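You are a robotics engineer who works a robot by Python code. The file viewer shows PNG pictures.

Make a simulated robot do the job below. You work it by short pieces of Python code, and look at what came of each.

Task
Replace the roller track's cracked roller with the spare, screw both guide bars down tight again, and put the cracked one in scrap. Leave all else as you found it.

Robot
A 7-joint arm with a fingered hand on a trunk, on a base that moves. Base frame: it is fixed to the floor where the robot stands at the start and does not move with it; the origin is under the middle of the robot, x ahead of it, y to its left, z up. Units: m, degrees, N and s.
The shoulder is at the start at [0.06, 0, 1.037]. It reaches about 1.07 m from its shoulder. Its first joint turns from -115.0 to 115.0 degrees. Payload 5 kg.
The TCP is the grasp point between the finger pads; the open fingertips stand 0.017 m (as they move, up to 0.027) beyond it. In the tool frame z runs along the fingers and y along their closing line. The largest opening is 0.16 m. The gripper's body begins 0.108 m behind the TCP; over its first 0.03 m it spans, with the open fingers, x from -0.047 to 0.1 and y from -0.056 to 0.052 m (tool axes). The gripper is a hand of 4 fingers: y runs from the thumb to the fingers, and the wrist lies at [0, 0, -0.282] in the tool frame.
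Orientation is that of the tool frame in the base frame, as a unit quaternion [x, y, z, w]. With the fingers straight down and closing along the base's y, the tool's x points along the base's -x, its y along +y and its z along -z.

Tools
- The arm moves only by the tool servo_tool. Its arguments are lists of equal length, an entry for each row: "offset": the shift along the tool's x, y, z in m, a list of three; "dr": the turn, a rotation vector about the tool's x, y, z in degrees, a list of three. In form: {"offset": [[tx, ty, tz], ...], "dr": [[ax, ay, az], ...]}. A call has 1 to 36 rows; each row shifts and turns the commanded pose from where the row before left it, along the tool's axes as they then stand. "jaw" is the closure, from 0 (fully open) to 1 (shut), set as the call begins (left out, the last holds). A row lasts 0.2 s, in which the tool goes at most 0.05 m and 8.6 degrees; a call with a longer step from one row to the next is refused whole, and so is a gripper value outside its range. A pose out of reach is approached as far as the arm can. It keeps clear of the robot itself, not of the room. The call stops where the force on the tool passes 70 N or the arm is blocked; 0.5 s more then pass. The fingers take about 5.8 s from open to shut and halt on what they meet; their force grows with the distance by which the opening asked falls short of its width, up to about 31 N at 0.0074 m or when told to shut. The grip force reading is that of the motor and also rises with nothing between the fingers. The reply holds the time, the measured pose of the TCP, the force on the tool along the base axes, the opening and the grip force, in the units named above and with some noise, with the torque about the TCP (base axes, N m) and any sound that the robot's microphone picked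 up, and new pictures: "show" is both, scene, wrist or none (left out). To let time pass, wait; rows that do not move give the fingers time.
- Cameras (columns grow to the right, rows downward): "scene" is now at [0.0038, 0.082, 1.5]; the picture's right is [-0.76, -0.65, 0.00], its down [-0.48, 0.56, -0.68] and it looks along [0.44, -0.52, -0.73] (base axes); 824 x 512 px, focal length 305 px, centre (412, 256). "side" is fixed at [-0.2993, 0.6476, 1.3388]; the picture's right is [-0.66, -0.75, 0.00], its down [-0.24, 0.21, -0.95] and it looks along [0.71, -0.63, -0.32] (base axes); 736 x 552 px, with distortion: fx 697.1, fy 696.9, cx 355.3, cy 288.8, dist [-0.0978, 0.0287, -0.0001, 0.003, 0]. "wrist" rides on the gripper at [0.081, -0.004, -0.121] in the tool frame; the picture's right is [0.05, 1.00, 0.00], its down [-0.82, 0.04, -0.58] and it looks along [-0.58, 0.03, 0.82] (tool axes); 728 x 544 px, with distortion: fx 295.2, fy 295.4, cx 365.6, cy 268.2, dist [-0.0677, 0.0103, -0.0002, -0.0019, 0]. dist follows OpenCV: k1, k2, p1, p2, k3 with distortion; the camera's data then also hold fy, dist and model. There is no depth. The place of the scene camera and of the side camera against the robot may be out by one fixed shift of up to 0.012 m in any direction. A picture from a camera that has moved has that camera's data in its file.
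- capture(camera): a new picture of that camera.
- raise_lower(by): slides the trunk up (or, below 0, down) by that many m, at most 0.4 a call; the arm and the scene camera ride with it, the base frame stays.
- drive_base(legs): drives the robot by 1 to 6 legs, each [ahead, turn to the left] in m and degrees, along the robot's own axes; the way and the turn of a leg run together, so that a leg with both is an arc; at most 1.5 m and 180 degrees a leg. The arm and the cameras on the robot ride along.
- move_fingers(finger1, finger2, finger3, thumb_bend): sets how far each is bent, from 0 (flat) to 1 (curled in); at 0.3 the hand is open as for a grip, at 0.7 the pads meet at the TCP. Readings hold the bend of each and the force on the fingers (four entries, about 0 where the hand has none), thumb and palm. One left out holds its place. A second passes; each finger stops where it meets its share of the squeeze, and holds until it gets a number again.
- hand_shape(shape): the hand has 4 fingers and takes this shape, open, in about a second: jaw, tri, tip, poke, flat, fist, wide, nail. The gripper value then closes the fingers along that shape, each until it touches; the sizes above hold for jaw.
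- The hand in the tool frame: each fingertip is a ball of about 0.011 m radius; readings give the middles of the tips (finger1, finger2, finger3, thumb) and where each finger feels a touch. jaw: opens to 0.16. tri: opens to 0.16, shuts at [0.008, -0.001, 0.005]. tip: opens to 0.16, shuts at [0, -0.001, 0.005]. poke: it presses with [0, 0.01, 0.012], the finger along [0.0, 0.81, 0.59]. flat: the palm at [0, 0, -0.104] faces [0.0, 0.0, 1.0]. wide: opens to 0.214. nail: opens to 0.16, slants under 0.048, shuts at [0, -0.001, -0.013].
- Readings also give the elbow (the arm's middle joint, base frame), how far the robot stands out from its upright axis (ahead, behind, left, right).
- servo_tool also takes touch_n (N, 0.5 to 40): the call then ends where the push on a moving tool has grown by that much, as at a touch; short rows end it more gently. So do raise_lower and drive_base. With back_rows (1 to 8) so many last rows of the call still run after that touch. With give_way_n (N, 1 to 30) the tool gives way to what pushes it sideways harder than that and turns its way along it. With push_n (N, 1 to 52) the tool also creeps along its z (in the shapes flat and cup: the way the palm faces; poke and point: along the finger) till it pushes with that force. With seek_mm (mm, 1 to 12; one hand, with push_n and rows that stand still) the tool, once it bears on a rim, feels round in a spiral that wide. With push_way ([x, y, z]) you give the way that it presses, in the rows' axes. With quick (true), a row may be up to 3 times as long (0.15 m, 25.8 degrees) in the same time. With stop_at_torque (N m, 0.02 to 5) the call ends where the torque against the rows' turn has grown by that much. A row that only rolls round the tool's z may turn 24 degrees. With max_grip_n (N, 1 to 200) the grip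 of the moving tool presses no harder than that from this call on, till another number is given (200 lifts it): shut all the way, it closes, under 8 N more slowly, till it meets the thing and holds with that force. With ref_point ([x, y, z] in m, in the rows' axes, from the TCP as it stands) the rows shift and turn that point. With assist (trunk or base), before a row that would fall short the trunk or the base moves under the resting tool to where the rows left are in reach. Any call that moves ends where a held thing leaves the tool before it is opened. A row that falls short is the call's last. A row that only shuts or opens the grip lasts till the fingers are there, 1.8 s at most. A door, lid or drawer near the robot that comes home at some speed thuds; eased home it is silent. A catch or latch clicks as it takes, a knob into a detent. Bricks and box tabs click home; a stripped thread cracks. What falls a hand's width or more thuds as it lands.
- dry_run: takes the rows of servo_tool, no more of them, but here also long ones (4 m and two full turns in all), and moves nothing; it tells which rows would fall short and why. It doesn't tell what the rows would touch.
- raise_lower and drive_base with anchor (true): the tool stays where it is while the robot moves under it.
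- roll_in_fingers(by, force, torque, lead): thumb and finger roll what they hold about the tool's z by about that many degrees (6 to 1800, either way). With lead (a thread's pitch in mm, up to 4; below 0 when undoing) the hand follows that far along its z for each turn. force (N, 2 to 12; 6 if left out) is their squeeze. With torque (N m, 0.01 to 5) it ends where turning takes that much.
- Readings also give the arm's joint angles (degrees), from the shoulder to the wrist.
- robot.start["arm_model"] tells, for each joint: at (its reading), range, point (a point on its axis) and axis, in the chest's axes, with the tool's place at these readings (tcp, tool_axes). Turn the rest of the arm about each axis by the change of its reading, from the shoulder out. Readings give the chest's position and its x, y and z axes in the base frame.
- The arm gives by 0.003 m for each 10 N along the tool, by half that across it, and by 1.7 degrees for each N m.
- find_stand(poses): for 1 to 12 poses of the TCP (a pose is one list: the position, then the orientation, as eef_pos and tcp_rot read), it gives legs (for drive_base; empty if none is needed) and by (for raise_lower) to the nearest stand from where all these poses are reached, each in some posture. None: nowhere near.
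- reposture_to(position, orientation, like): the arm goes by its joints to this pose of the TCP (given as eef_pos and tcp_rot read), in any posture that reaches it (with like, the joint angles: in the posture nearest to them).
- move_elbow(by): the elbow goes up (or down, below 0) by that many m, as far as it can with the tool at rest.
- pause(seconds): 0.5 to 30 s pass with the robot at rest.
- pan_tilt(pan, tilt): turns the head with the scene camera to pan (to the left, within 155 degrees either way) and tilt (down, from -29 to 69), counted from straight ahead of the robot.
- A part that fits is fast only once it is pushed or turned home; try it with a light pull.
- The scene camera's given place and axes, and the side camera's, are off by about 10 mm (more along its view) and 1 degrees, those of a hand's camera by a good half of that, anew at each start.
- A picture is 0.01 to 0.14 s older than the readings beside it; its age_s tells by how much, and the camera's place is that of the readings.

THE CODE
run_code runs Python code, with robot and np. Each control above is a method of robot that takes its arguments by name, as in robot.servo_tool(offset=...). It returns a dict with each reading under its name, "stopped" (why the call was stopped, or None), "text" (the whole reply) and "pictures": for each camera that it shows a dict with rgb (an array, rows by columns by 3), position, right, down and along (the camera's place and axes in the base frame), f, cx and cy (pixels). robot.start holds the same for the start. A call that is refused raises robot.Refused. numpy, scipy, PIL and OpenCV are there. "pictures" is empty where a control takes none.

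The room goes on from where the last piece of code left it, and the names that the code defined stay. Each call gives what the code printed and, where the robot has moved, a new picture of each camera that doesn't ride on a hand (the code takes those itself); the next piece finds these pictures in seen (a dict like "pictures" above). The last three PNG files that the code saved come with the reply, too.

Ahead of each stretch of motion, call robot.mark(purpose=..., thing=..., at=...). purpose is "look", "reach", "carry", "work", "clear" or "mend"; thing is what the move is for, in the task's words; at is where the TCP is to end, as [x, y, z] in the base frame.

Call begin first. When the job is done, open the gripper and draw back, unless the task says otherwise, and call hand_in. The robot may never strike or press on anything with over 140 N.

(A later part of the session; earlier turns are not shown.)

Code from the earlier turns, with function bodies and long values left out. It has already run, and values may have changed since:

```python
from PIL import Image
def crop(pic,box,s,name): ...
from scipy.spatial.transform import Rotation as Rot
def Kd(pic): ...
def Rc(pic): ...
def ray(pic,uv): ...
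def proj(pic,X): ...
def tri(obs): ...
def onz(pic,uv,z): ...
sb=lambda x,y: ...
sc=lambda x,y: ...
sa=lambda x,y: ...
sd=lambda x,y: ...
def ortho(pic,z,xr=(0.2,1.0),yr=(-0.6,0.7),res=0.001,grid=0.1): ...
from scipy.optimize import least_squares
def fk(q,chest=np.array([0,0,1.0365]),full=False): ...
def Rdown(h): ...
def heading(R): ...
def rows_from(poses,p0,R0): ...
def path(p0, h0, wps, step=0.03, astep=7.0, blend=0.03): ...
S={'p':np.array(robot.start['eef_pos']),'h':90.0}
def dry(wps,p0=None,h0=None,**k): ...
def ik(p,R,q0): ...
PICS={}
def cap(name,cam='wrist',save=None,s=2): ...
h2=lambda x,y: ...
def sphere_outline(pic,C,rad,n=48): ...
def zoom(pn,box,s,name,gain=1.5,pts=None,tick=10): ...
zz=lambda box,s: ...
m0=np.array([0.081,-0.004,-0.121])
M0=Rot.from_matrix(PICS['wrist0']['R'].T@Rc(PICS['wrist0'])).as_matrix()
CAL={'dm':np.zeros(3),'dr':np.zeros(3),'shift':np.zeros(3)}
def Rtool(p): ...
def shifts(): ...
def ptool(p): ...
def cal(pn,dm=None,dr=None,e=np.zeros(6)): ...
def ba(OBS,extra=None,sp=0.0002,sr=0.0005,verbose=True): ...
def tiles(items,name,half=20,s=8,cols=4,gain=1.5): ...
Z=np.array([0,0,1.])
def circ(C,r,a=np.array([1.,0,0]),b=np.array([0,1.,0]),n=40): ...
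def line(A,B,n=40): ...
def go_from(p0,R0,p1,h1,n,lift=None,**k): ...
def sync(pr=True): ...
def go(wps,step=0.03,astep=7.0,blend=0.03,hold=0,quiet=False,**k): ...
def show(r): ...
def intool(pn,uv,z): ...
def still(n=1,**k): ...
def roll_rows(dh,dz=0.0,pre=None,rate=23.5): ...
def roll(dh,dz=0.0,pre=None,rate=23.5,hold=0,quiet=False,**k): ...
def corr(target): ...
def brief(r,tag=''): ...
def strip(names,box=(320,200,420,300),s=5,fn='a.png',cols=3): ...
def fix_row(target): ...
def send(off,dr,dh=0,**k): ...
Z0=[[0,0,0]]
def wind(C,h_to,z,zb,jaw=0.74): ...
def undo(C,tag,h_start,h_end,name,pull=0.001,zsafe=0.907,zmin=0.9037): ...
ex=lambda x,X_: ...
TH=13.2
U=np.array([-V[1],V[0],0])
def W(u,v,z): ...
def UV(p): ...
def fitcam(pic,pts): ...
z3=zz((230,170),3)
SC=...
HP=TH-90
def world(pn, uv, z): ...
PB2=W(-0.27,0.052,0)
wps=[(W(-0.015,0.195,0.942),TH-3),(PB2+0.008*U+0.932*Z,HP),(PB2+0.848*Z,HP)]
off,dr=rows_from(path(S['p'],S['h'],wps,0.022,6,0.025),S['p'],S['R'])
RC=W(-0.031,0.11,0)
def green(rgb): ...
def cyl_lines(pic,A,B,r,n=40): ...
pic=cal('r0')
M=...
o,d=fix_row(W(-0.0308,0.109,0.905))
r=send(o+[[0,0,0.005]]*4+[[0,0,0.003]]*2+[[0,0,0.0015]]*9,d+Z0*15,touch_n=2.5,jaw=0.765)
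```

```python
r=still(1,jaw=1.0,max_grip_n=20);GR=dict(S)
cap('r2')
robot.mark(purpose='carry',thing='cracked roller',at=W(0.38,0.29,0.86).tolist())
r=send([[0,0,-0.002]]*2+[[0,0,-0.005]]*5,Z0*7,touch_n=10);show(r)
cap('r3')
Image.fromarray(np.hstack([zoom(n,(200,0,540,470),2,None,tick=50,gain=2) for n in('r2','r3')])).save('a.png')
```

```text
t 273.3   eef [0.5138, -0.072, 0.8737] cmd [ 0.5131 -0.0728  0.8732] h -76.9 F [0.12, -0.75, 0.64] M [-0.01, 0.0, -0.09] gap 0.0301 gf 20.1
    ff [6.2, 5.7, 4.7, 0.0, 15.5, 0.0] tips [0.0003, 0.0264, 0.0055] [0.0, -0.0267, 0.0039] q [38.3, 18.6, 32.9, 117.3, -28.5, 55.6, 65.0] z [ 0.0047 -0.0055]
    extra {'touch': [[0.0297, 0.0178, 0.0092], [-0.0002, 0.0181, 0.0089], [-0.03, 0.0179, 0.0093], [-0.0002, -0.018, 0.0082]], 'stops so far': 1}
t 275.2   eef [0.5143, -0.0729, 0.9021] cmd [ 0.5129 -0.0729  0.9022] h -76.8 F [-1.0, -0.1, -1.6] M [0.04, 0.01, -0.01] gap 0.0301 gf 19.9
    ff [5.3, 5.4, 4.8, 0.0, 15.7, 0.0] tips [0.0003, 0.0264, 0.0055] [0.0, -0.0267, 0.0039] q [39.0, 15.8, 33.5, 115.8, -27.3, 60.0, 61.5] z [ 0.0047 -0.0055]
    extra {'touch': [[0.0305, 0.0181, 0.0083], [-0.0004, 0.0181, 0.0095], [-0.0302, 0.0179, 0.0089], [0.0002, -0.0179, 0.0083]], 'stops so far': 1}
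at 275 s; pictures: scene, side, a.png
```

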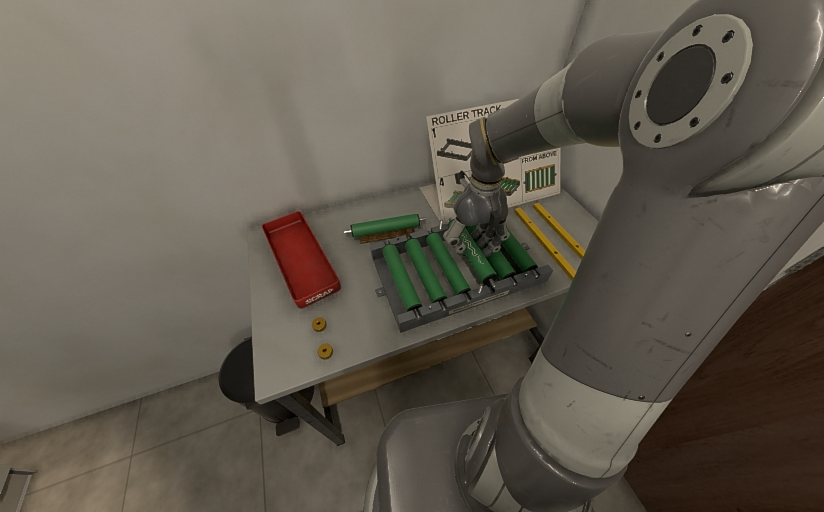

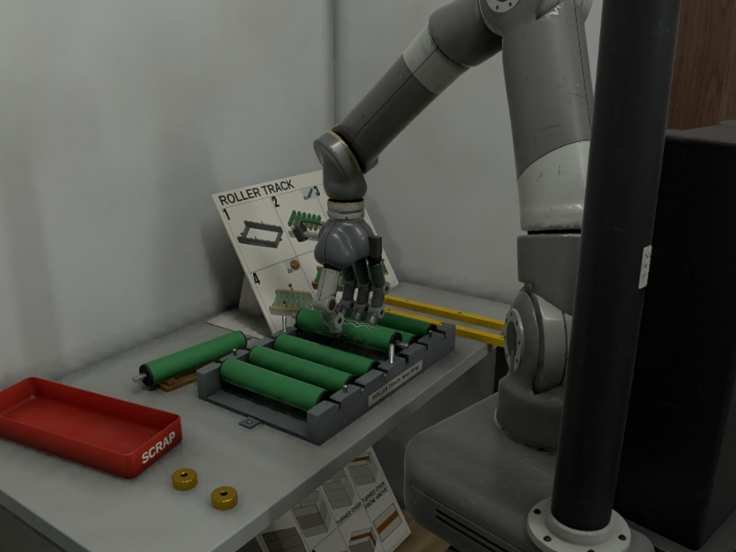

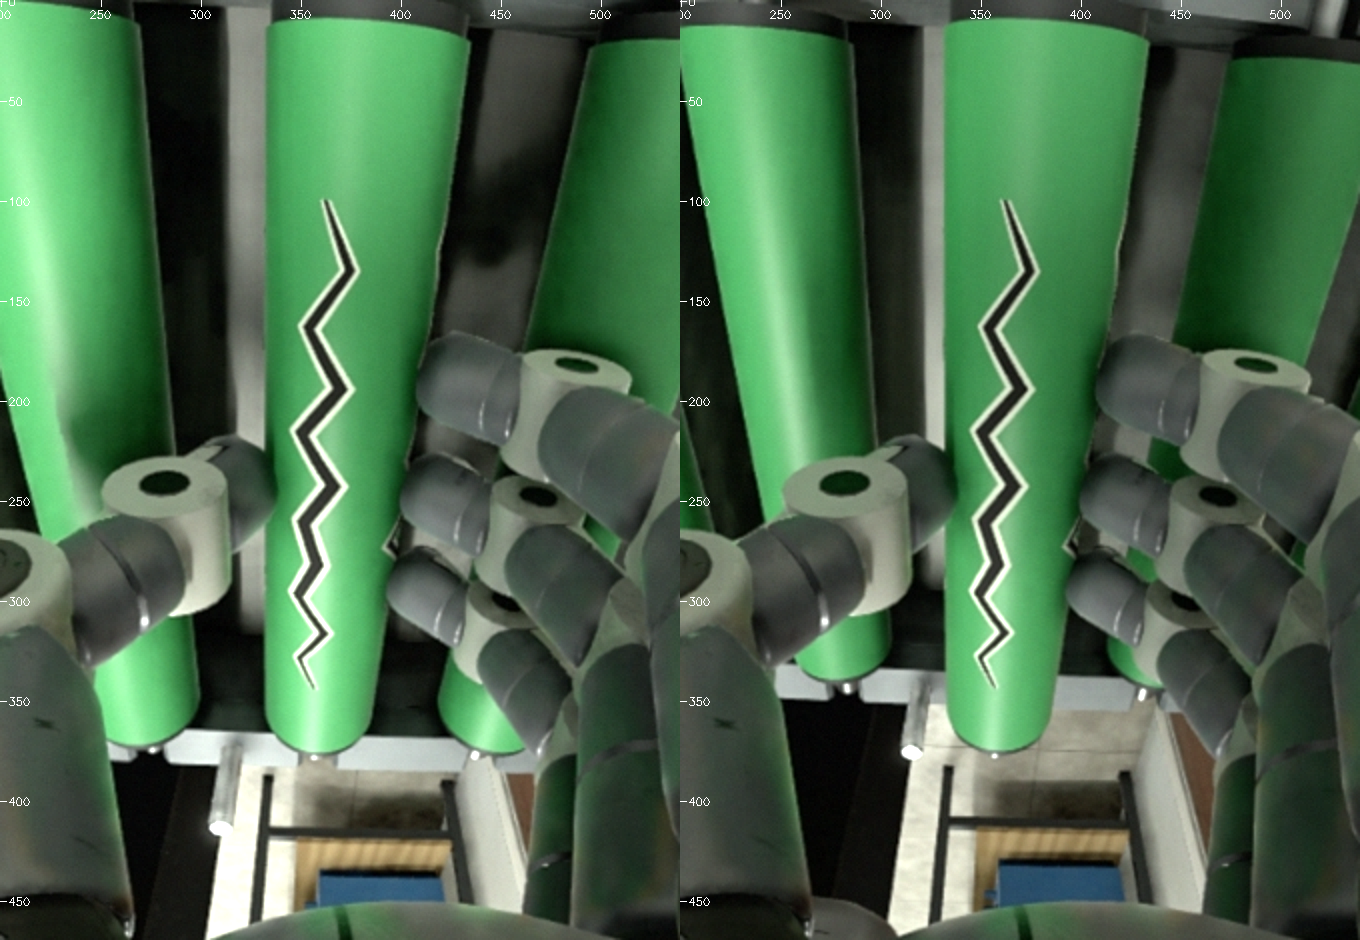

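```python
TC=np.array([onz(SC,z3(*p),0.859) for p in[(96,165),(211,123),(329,329),(194,400)]]);print([UV(p) for p in TC])
c=TC.mean(0);ax=(TC[0]+TC[1]-TC[2]-TC[3])/2;ht=np.degrees(np.arctan2(ax[1],ax[0]));print(c,ht,np.linalg.norm(ax),np.linalg.norm(TC[0]-TC[1]),np.linalg.norm(TC[2]-TC[3]))
TR=np.r_[c[:2],0]
robot.mark(purpose='carry',thing='cracked roller',at=(TR+0.857*Z).tolist())
wps=[(W(-0.031,0.109,0.958),HP),(TR+0.95*Z-0.01*U,ht-90),(TR+0.90*Z,ht-90)]
ps=path(S['p'],S['h'],wps,0.025,6,0.018);print([UV(p) for p,_ in ps[:7]])
off,dr=rows_from(ps,S['p'],S['R']);d=robot.dry_run(offset=off,dr=dr)
assert 'every row' in d['text']
r=go(wps,step=0.025,astep=6,blend=0.018)
cap('r4',save='a.png')
```

```text
[array([0.4648, 0.4257, 0.859 ]), array([0.3542, 0.4454, 0.859 ]), array([0.298, 0.159, 0.859]), array([0.4102, 0.1309, 0.859 ])]
[0.5955 0.3704 0.859 ] 23.996549500526356 0.295852698654284 0.11227607342102225 0.11560136546796644
[array([-0.0309,  0.1087,  0.9105]), array([-0.0309,  0.1088,  0.9271]), array([-0.0292,  0.1098,  0.95  ]), array([-0.0137,  0.1168,  0.9577]), array([0.009 , 0.127 , 0.9572]), array([0.0318, 0.1373, 0.9568]), array([0.0545, 0.1475, 0.9563])]
t 280.6   eef [0.5956, 0.3705, 0.899] cmd [0.5955 0.3706 0.8992] h -66.1 F [0.5, -0.3, -1.7] M [-0.02, -0.02, -0.03] gap 0.0301 gf 20.1
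    ff [5.4, 5.3, 4.7, 0.0, 15.7, 0.0] tips [0.0003, 0.0264, 0.0055] [0.0, -0.0267, 0.0039] q [-12.3, 44.3, 36.7, 75.1, -50.0, 81.7, 93.5] z [0.002  0.0004]
    extra {'touch': [[0.0304, 0.0182, 0.0093], [-0.0007, 0.0179, 0.0087], [-0.0303, 0.0177, 0.0089], [-0.0008, -0.0182, 0.0086]], 'stops so far': 1}
at 281 s; pictures: scene, side, a.png
```

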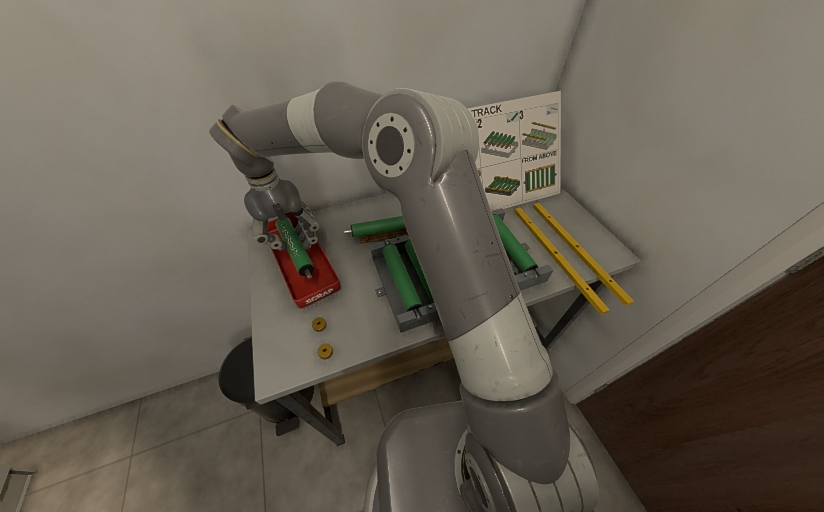

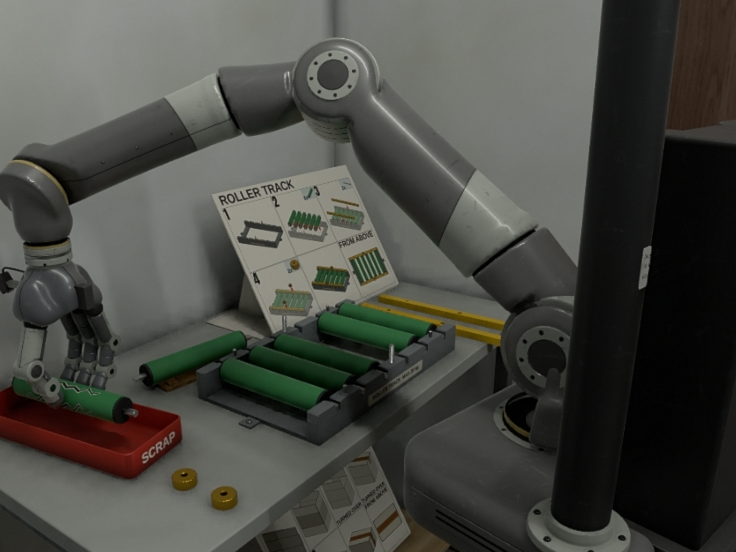

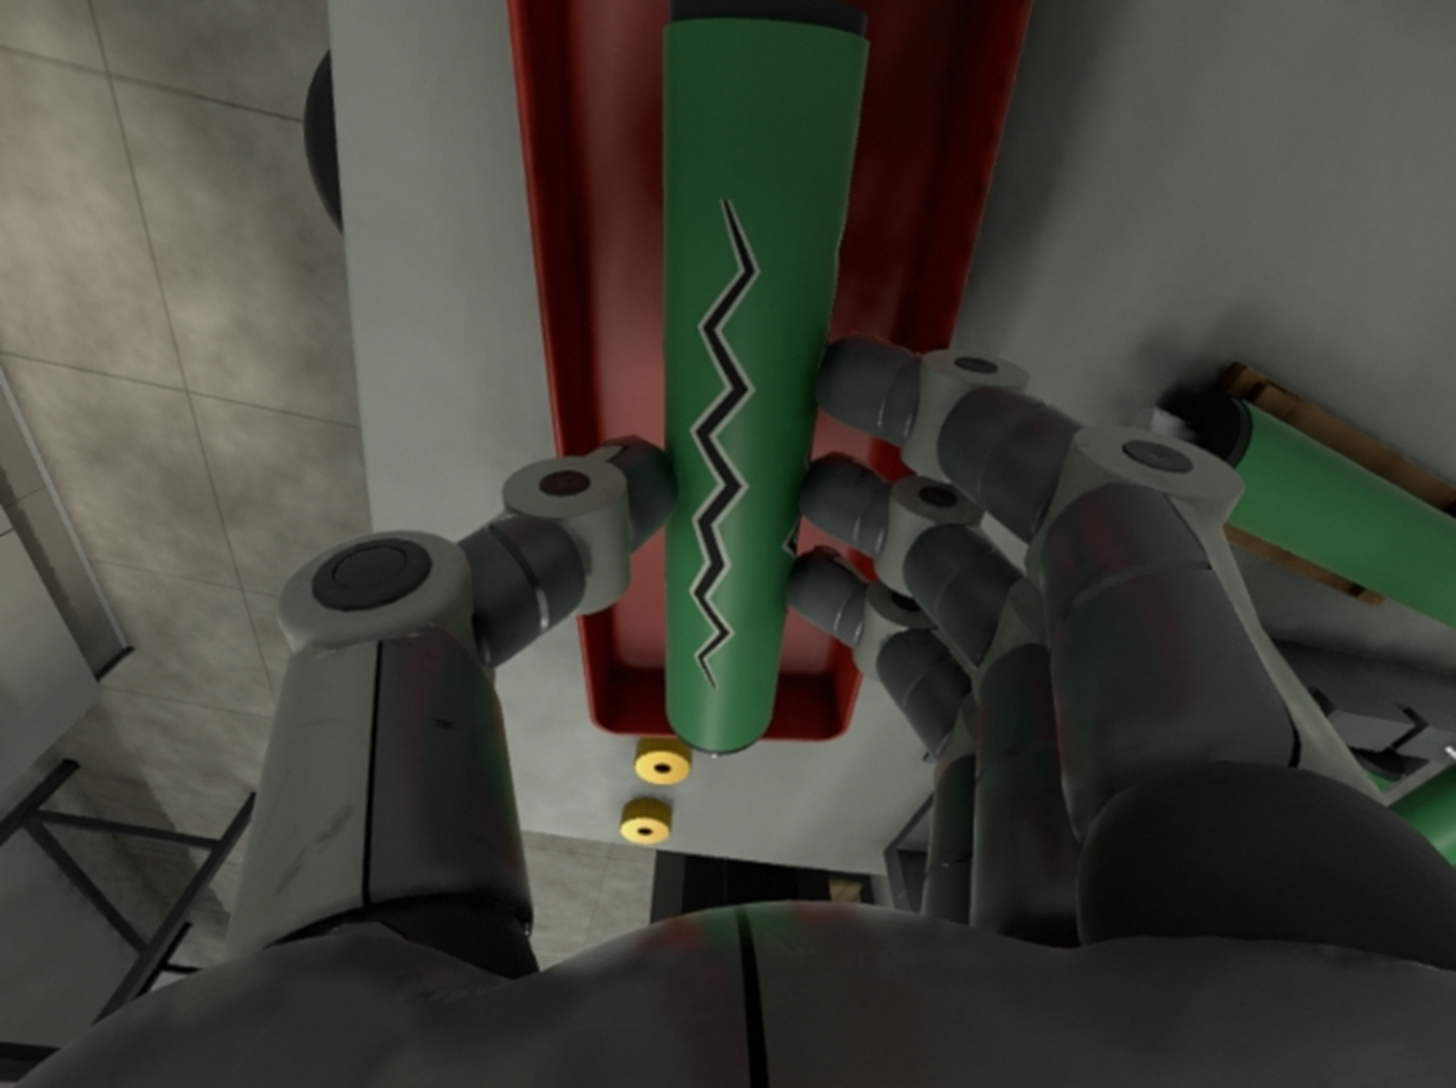

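```python
e=intool('r4',h2(720,738),0.859);print(e);assert e[0]<-0.135
r=send([[0,0,0.005]]*7+[[0,0,0.002]]*7,Z0*14,touch_n=2.5);show(r)
assert r['stopped'] and r['eef_pos'][2]<0.866
robot.mark(purpose='clear',thing='cracked roller',at=(TR+0.92*Z).tolist())
r=send([[0,0,0],[0,0,-0.001],[0,0,-0.002]],Z0*3,jaw=0.755);brief(r)
cap('r5',save='b.png')
assert max(r['finger forces'])<1.5
SP=W(0.1337,0.305,0);HS=TH-7.5
robot.mark(purpose='reach',thing='spare roller',at=(SP+0.862*Z).tolist())
r=go([(TR+0.925*Z,S['h']),(SP+0.03*U+0.93*Z,HS-6),(SP+0.905*Z,HS)],step=0.03,astep=7,blend=0.02)
cap('s0',save='a.png')
```

```text
[-0.1518  0.0016  0.0415]
t 283.6 STOP: stopped in row 13: the force on the tool changed by as much as was asked; the commanded pose now lies on the row's line, as far along as the tool got eef [0.5969, 0.3702, 0.8575] cmd [0.5956 0.3706 0.8572] h -66.0 F [-0.2, -0.3, -1.1] M [-0.05, 0.01, 0.02] gap 0.0301 gf 20.3
    ff [5.3, 5.4, 5.2, 0.0, 16.0, 0.0] tips [0.0001, 0.0253, 0.0056] [0.0, -0.0267, 0.0039] q [-12.0, 47.2, 36.8, 77.3, -50.6, 76.4, 97.0] z [0.002  0.0004]
    extra {'touch': [[0.0299, 0.0181, 0.0093], [-0.001, 0.018, 0.0091], [-0.0294, 0.0184, 0.0087], [0.0, -0.0183, 0.0072]], 'stops so far': 1, 'stopped in row 13': "the force on the tool changed by as much as was asked; the commanded pose now lies on the row's line, as far along as the tool got"}
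 t 285.2  eef [0.5958, 0.3705, 0.8604] F [-0.1, 0.4, -0.1] M [-0.02, -0.01, -0.03] gap 0.0372 ff [0.0, 0.1, 0.1, 0.1, 0.0] j7 96.7 {}
t 288.7   eef [0.6652, 0.1328, 0.9028] cmd [0.6663 0.1318 0.905 ] h 5.8 F [0.2, -0.2, 0.7] M [-0.01, -0.02, 0.03] gap 0.0372 gf 0.0
    ff [0.0, 0.1, 0.1, 0.1, 0.0, 0.0] tips [0.0002, 0.03, 0.0066] [0.0002, -0.0316, 0.0049] q [17.8, 42.7, 46.4, 82.8, -54.7, 80.7, 4.3] z [-0.0015  0.0013]
    extra {'stops so far': 1}
at 289 s; pictures: scene, side, b.png, a.png
```

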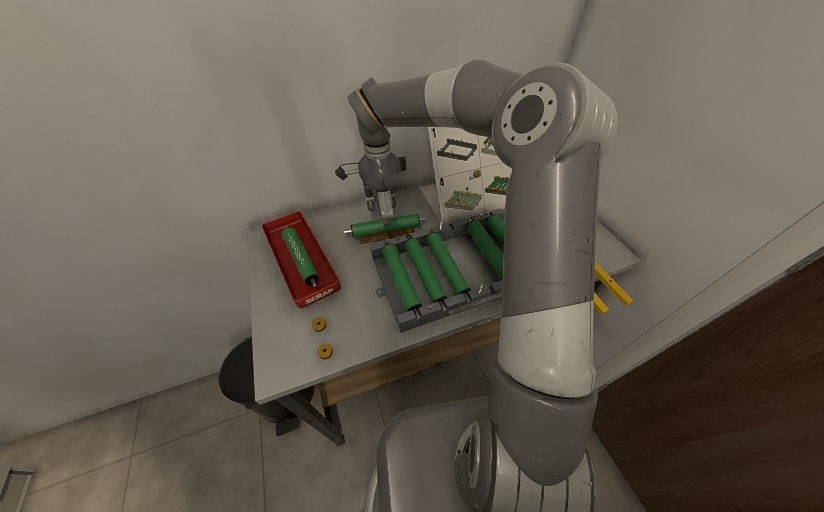

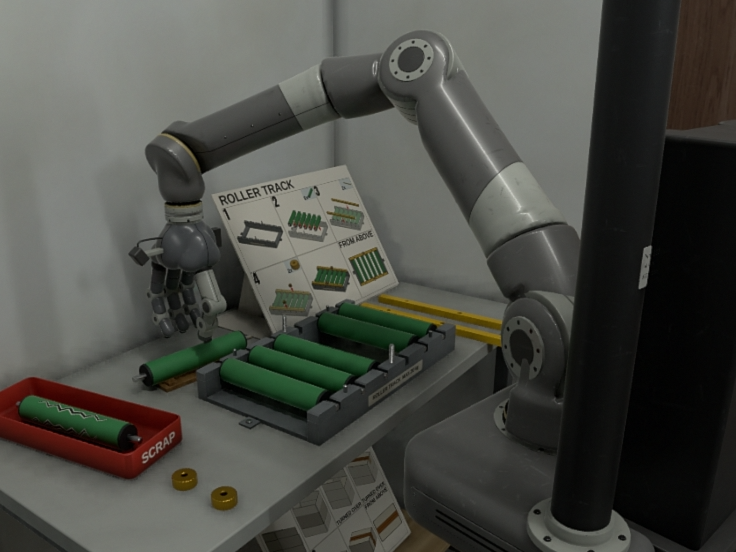

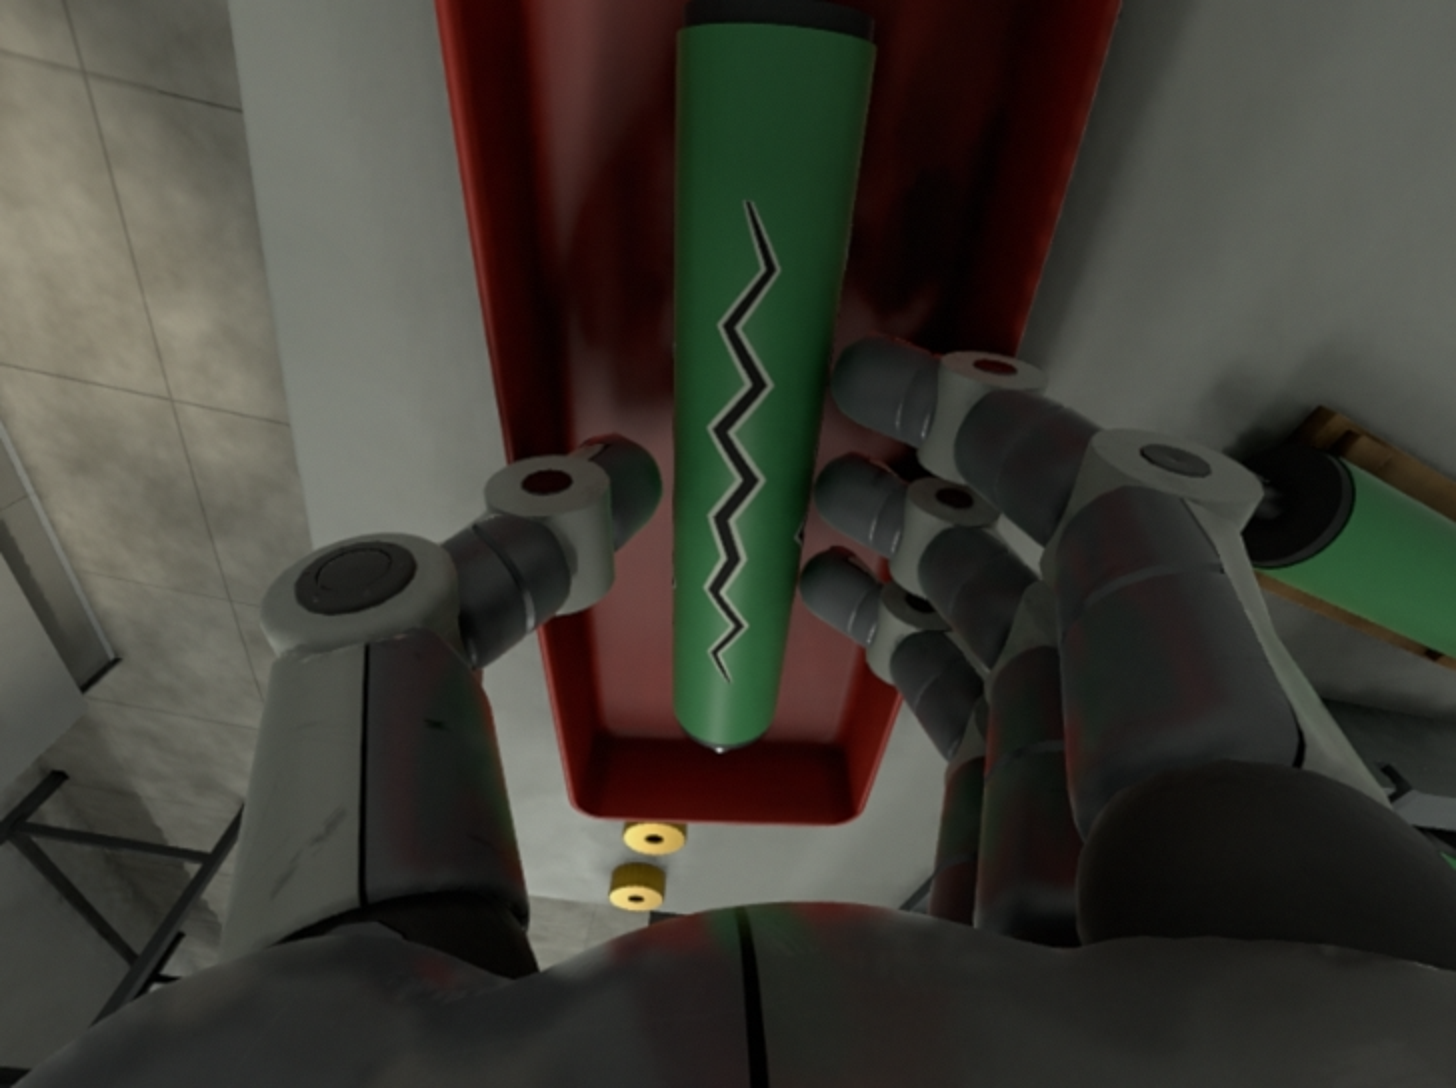

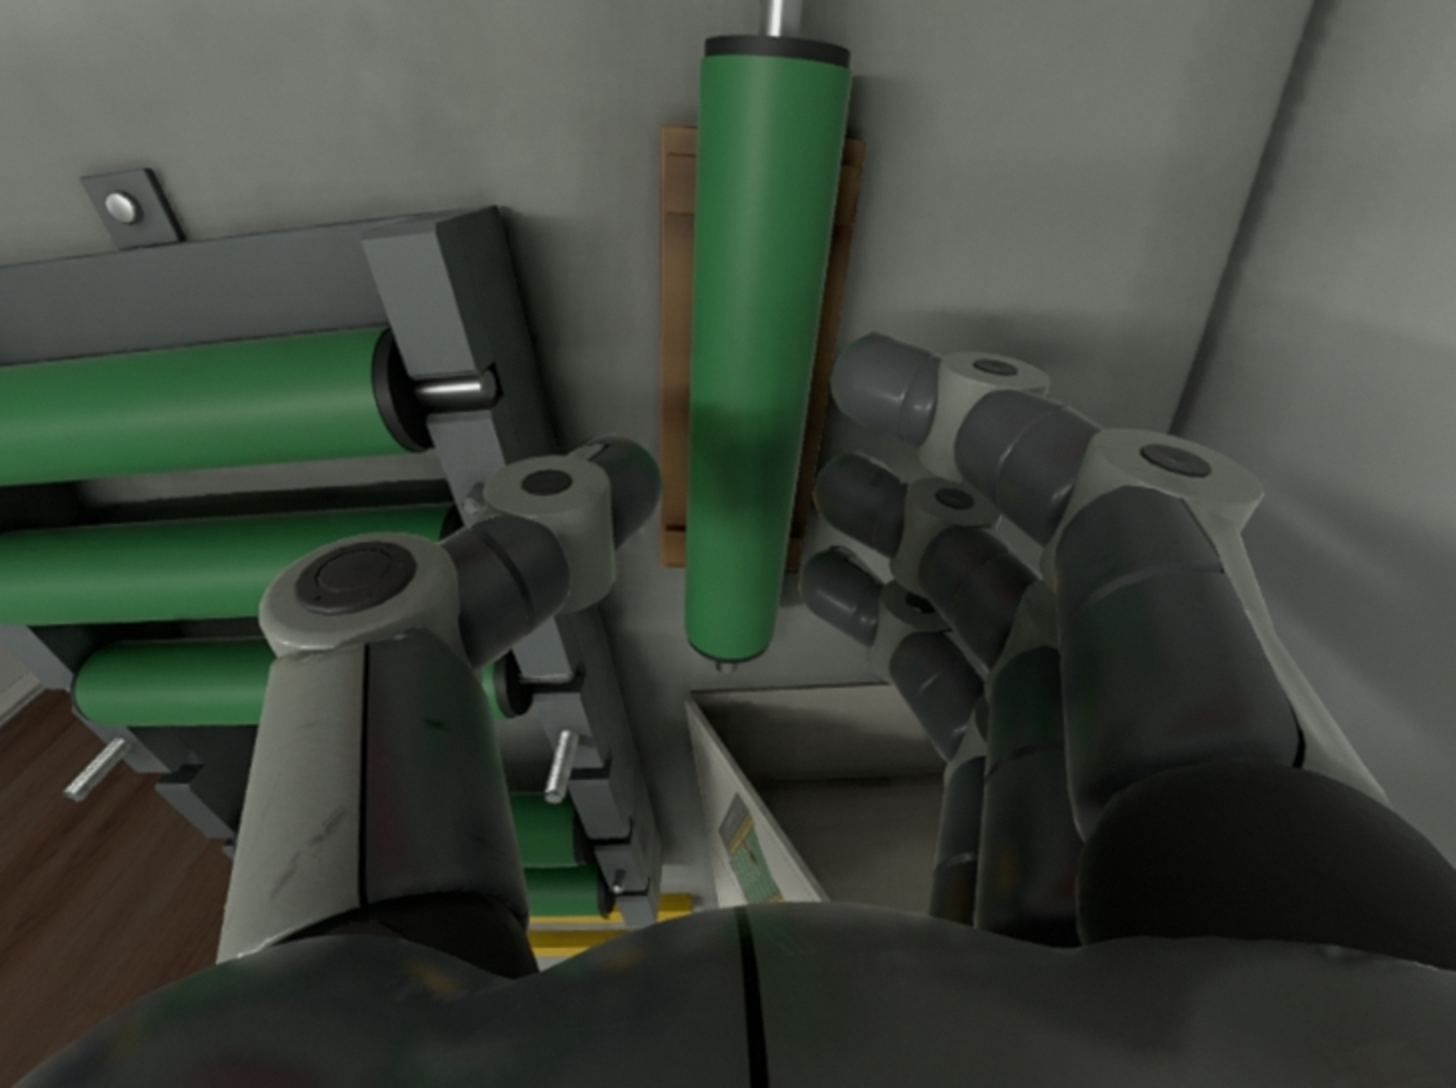

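```python
from scipy import ndimage as ndi
def toolcam():
    p=dict(PICS['w1']);p['position']=m0+CAL['dm'];p['right'],p['down'],p['along']=(Rot.from_rotvec(CAL['dr']).as_matrix()@M0).T;return p
TCAM=toolcam()
def cross(prof,i0,sg):
    i=i0;n=len(prof)
    while 0<i+sg<n-1 and prof[i+sg]>9: i+=sg
    if not 0<i+sg<n-1: return None
    ref=prof[i-3*sg]*0.5;j=i-3*sg
    while prof[j+sg]>ref: j+=sg
    return j+sg*(prof[j]-ref)/(prof[j]-prof[j+sg])
def fit_roller(pn,rows,r=0.0187,level=False,pr=True):
    g=ndi.gaussian_filter(green(PICS[pn]['rgb']),0.7);gc=ndi.grey_closing(g,size=(1,1))
    E=[];cols=[]
    for y in rows:
        x0=int(385-y*0.07)
        prof=g[y].copy()
        if 95<y<350: prof[x0-18:x0+18]=np.maximum(prof[x0-18:x0+18],30)
        a,b=cross(prof,x0,-1),cross(prof,x0,1);E+=[(a,y),(b,y)];cols.append(((a+b)/2,y))
    cols=np.array(cols);k=np.polyfit(cols[:,1],cols[:,0],1)
    ys=np.arange(544);prof=np.mean([ndi.map_coordinates(g,[ys,np.polyval(k,ys)+dx],order=1) for dx in(-2,0,2)],0)
    top=cross(prof,60,-1);p2=prof.copy()
    last=max(y for y in range(250,440) if prof[y]>25);bot=cross(prof,last-4,1)
    rays=np.array([ray(TCAM,e)[1] for e in E]);o=TCAM['position']
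    def geo(x):
        A=np.array([0,x[0],x[1]]);d=np.array([1,x[2],x[3]]);return A,d/np.linalg.norm(d)
    def f(x):
        A,d=geo(x);n=np.cross(rays,d);n/=np.linalg.norm(n,axis=1)[:,None]
        return np.r_[((n@(A-o))*np.tile([1,-1],len(rows))-r)*5000,x[3]/(0.003 if level else 1)]
    s=least_squares(f,[0,0.02,0,0],x_scale=0.001,loss='soft_l1');A,d=geo(s.x);ends=[]
    for y in(top,bot):
        v=ray(TCAM,(np.polyval(k,y),y))[1];t=np.linalg.lstsq(np.stack([v,-d],1),A-[0,0,r]-o,rcond=None)[0];ends.append(t[1])
    out=dict(x=np.mean(ends),y=A[1],z=A[2],yaw=np.degrees(s.x[2]),pitch=np.degrees(s.x[3]),L=ends[0]-ends[1],e0=ends[0],e1=ends[1],rms=np.sqrt(np.mean(s.fun**2))/5)
    if pr:print(pn,{a:round(float(b),4) for a,b in out.items()})
    return out
rows_held=list(range(30,95,4))+list(range(318,350,3))
for n in('r1','r2','r3','r4'):fit_roller(n,rows_held)
fit_roller('r0',list(range(35,95,4))+list(range(280,312,3)))
fs=fit_roller('s0',list(range(40,315,5)));fs=fit_roller('s0',list(range(40,315,5)),level=True)
p=PICS['s0'];c=ptool(p)+Rtool(p)@np.array([fs['x'],fs['y'],fs['z']]);print(c,UV(c),ptool(p),heading(Rtool(p)),Rtool(p)[:,2])
```

```text
r1 {'x': 0.001, 'y': 0.0005, 'z': 0.0109, 'yaw': 0.3154, 'pitch': 0.7534, 'L': 0.1827, 'e0': 0.0923, 'e1': -0.0904, 'rms': 0.0521}
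r2 {'x': 0.0012, 'y': -0.0008, 'z': 0.0107, 'yaw': 0.285, 'pitch': 0.9793, 'L': 0.1825, 'e0': 0.0924, 'e1': -0.09, 'rms': 0.0554}
r3 {'x': 0.0002, 'y': -0.0008, 'z': 0.0114, 'yaw': 0.1076, 'pitch': 0.0246, 'L': 0.1841, 'e0': 0.0923, 'e1': -0.0919, 'rms': 0.1194}
r4 {'x': -0.0032, 'y': -0.0007, 'z': 0.0153, 'yaw': 0.0581, 'pitch': -0.5103, 'L': 0.1917, 'e0': 0.0927, 'e1': -0.099, 'rms': 0.1094}
r0 {'x': 0.0009, 'y': 0.0005, 'z': 0.0515, 'yaw': 0.2584, 'pitch': 0.8846, 'L': 0.1836, 'e0': 0.0927, 'e1': -0.0909, 'rms': 0.0781}
s0 {'x': -0.0009, 'y': 0.0032, 'z': 0.0544, 'yaw': 0.4126, 'pitch': 0.2539, 'L': 0.1854, 'e0': 0.0919, 'e1': -0.0936, 'rms': 0.0876}
s0 {'x': -0.001, 'y': 0.0032, 'z': 0.0544, 'yaw': 0.405, 'pitch': 0.1018, 'L': 0.1857, 'e0': 0.0918, 'e1': -0.0939, 'rms': 0.0894}
[0.6686 0.1336 0.8507] [0.1345 0.3073 0.8507] [0.6654 0.1341 0.9051] 5.776321524908953 [-0.0023  0.0023 -1.    ]
at 289 s; pictures: none, as the robot has not moved
```

```python
t=S['p']+S['R']@np.array([-0.001,0.0032,0.0]);h=S['h']-0.3
robot.mark(purpose='reach',thing='spare roller',at=(t-0.0426*Z).tolist())
r=go([(t-0.012*Z,h),(t-0.0426*Z,h)],step=0.008,blend=0.005,touch_n=3,jaw=0.74,quiet=True);brief(r)
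assert not r['stopped']
r=still(1,jaw=1.0,max_grip_n=20)
cap('s1',save='a.png');fit_roller('s1',rows_held)
```

```text
t 291.1  eef [0.6704, 0.1302, 0.8624] F [0.3, -0.1, -0.8] M [-0.02, -0.03, 0.0] gap 0.0403 ff [0.0, 0.1, 0.0, 0.0, 0.0] j7 8.0 {}
t 292.3   eef [0.6705, 0.1301, 0.8622] cmd [0.6696 0.1312 0.8622] h 5.3 F [0.08, 0.08, 0.27] M [0.0, 0.01, 0.0] gap 0.0297 gf 19.5
    ff [5.7, 5.9, 5.1, 0.1, 16.2, 0.1] tips [-0.0002, 0.0253, 0.0062] [-0.0003, -0.0275, 0.0039] q [17.7, 46.4, 46.0, 83.9, -56.5, 76.4, 8.1] z [-0.0015  0.0013]
    extra {'touch': [[0.03, 0.0172, 0.0085], [0.0009, 0.0175, 0.0087], [-0.0305, 0.017, 0.0092], [-0.0003, -0.0187, 0.0078]], 'stops so far': 1}
Traceback (most recent call last):
  File "code56", line 7, in <module>
    cap('s1',save='a.png');fit_roller('s1',rows_held)
                           ~~~~~~~~~~^^^^^^^^^^^^^^^^
  File "code55", line 33, in fit_roller
    v=ray(TCAM,(np.polyval(k,y),y))[1];t=np.linalg.lstsq(np.stack([v,-d],1),A-[0,0,r]-o,rcond=None)[0];ends.append(t[1])
                ~~~~~~~~~~^^^^^
TypeError: unsupported operand type(s) for *: 'int' and 'NoneType'
at 292 s; pictures: scene, side, a.png
```

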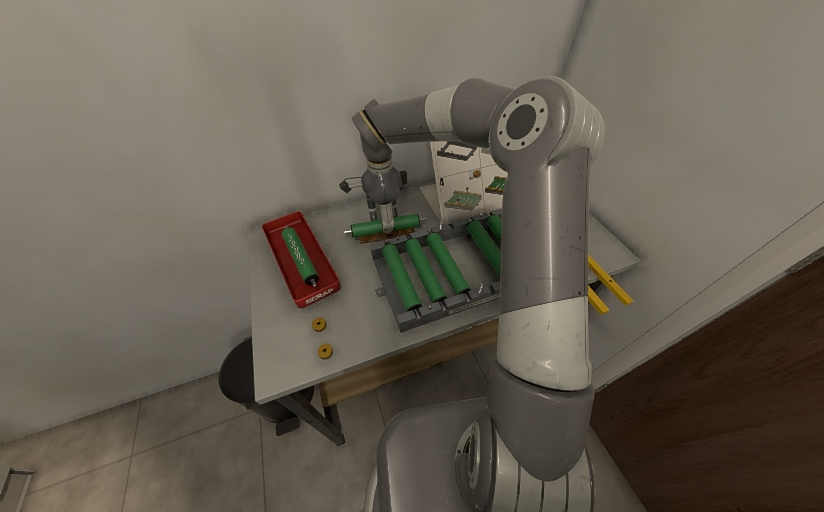

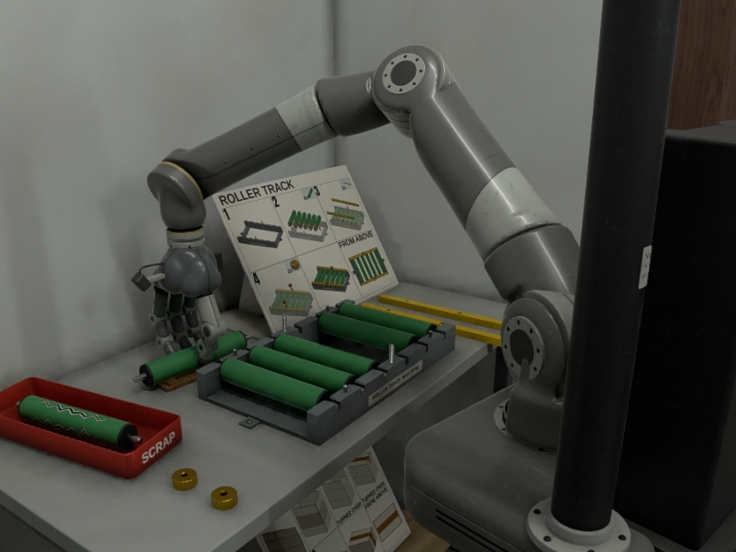

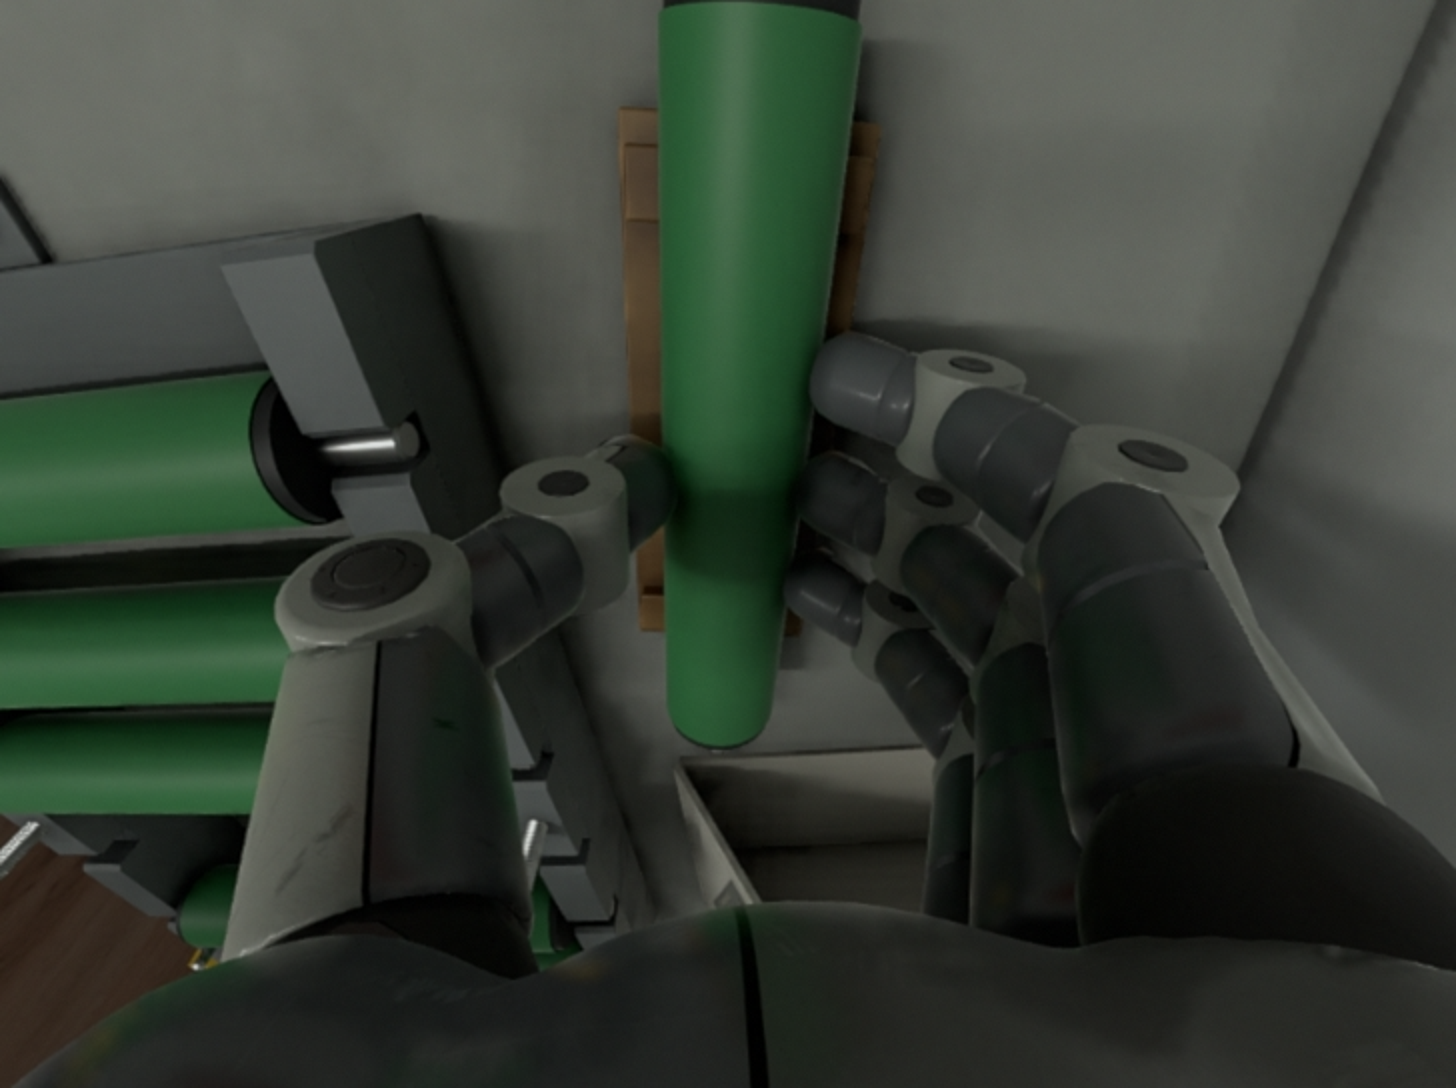

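```python
tgt=W(-0.0312,0.1075,0)
robot.mark(purpose='carry',thing='spare roller',at=(tgt+0.874*Z).tolist())
p0=S['p'].copy()
wps=[(np.r_[p0[:2],0.958],S['h']),(tgt+0.958*Z,HP),(tgt+0.902*Z,HP)]
ps=path(S['p'],S['h'],wps,0.022,6,0.018)
off,dr=rows_from(ps,S['p'],S['R']);d=robot.dry_run(offset=off,dr=dr);assert 'every row' in d['text']
r=go(wps,step=0.022,astep=6,blend=0.018)
cap('s2')
Image.fromarray(np.hstack([zoom(n,(250,0,490,400),3,None,tick=20,gain=2) for n in('r3','s2')])).save('a.png')
```

```text
t 297.4   eef [0.512, -0.0727, 0.9026] cmd [ 0.5124 -0.0731  0.9022] h -76.6 F [-0.1, 0.4, -1.7] M [-0.02, 0.0, -0.03] gap 0.0295 gf 19.6
    ff [5.8, 5.6, 5.1, 0.0, 15.8, 0.0] tips [-0.0002, 0.0253, 0.0062] [-0.0003, -0.0275, 0.0039] q [43.4, 16.4, 38.7, 115.9, -29.7, 60.7, 63.1] z [ 0.0007 -0.006 ]
    extra {'touch': [[0.0298, 0.0171, 0.0084], [0.0002, 0.0168, 0.0093], [-0.0301, 0.0172, 0.0087], [-0.0003, -0.0191, 0.0085]], 'stops so far': 1}
at 297 s; pictures: scene, side, a.png
```

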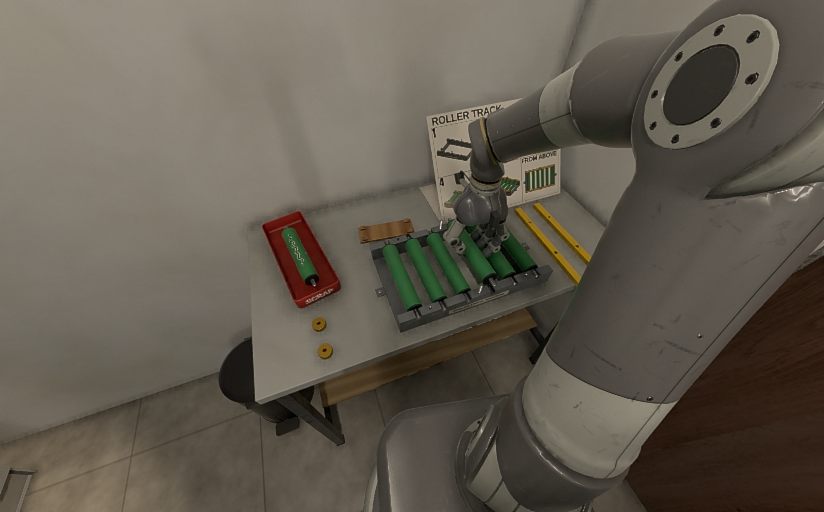

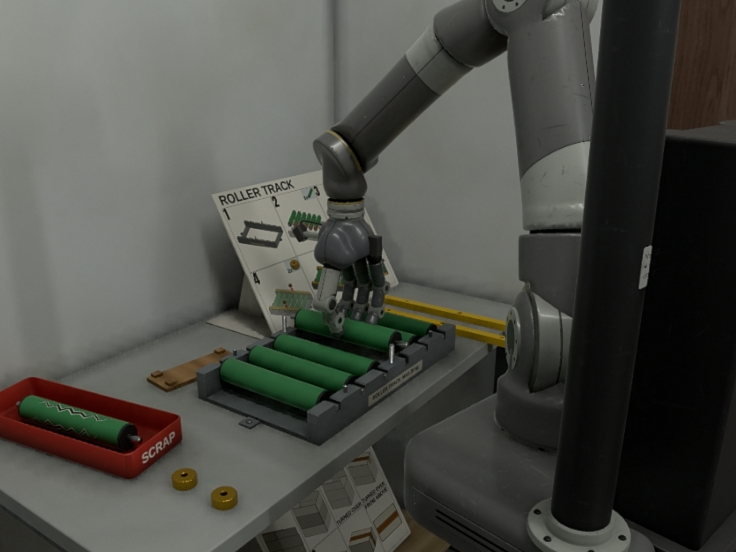

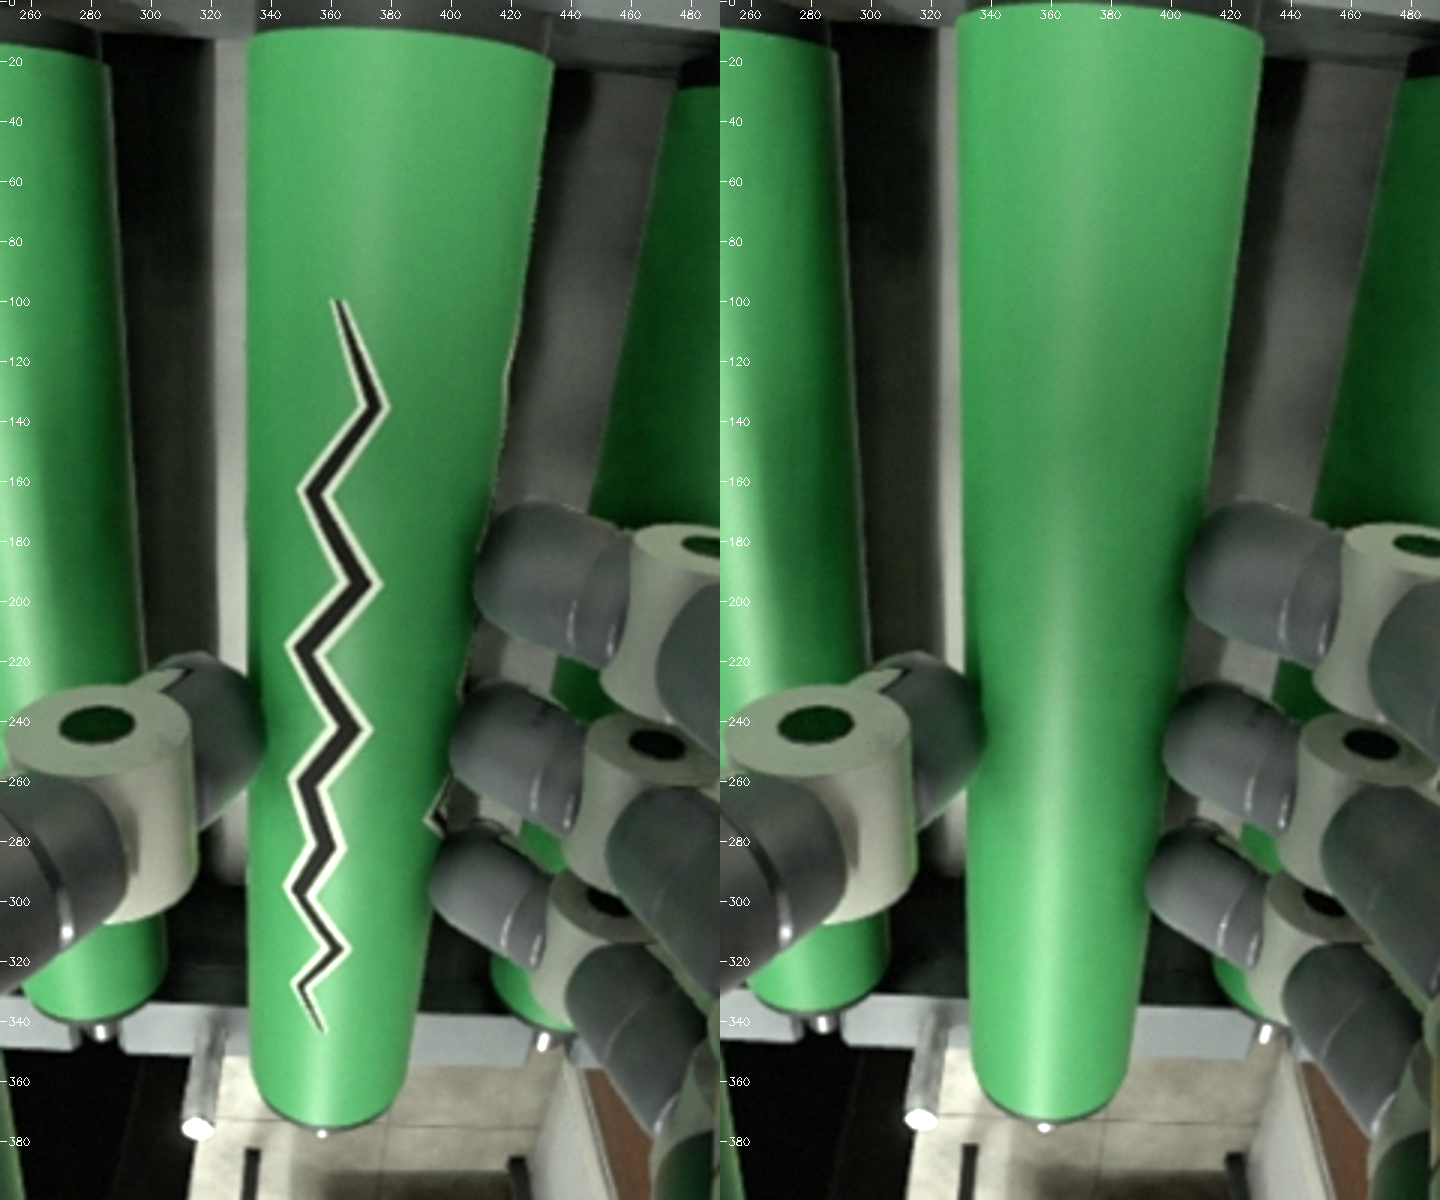

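```python
t=S['p']+S['R']@np.array([0.0,0.0012,0.0]);h=S['h']-0.65
off,dr=rows_from([(t-0.004*Z,Rdown(h))],S['p'],S['R'])
r=send(off+[[0,0,0.004]]*2+[[0,0,0.002]]*9,dr+Z0*11,touch_n=3.5);show(r)
cap('s3')
Image.fromarray(np.hstack([zoom(n,(250,0,490,430),3,None,tick=20,gain=2) for n in('r2','s3')])).save('a.png')
```

```text
t 300.5 STOP: stopped in row 12: the force on the tool changed by as much as was asked; the commanded pose now lies on the row's line, as far along as the tool got eef [0.5127, -0.0746, 0.8756] cmd [ 0.5126 -0.0744  0.8749] h -77.6 F [-0.3, -0.3, -1.7] M [-0.01, 0.01, -0.07] gap 0.0295 gf 19.7
    ff [6.0, 5.5, 5.0, 0.0, 16.2, 0.0] tips [-0.0002, 0.0253, 0.0062] [-0.0003, -0.0275, 0.0039] q [42.1, 19.2, 36.9, 117.3, -30.3, 56.3, 66.4] z [0. 0.]
    extra {'touch': [[0.0304, 0.0168, 0.0094], [0.0005, 0.0173, 0.0083], [-0.0301, 0.0175, 0.0093], [-0.0001, -0.0184, 0.0081]], 'stops so far': 1, 'stopped in row 12': "the force on the tool changed by as much as was asked; the commanded pose now lies on the row's line, as far along as the tool got"}
at 300 s; pictures: scene, side, a.png
```

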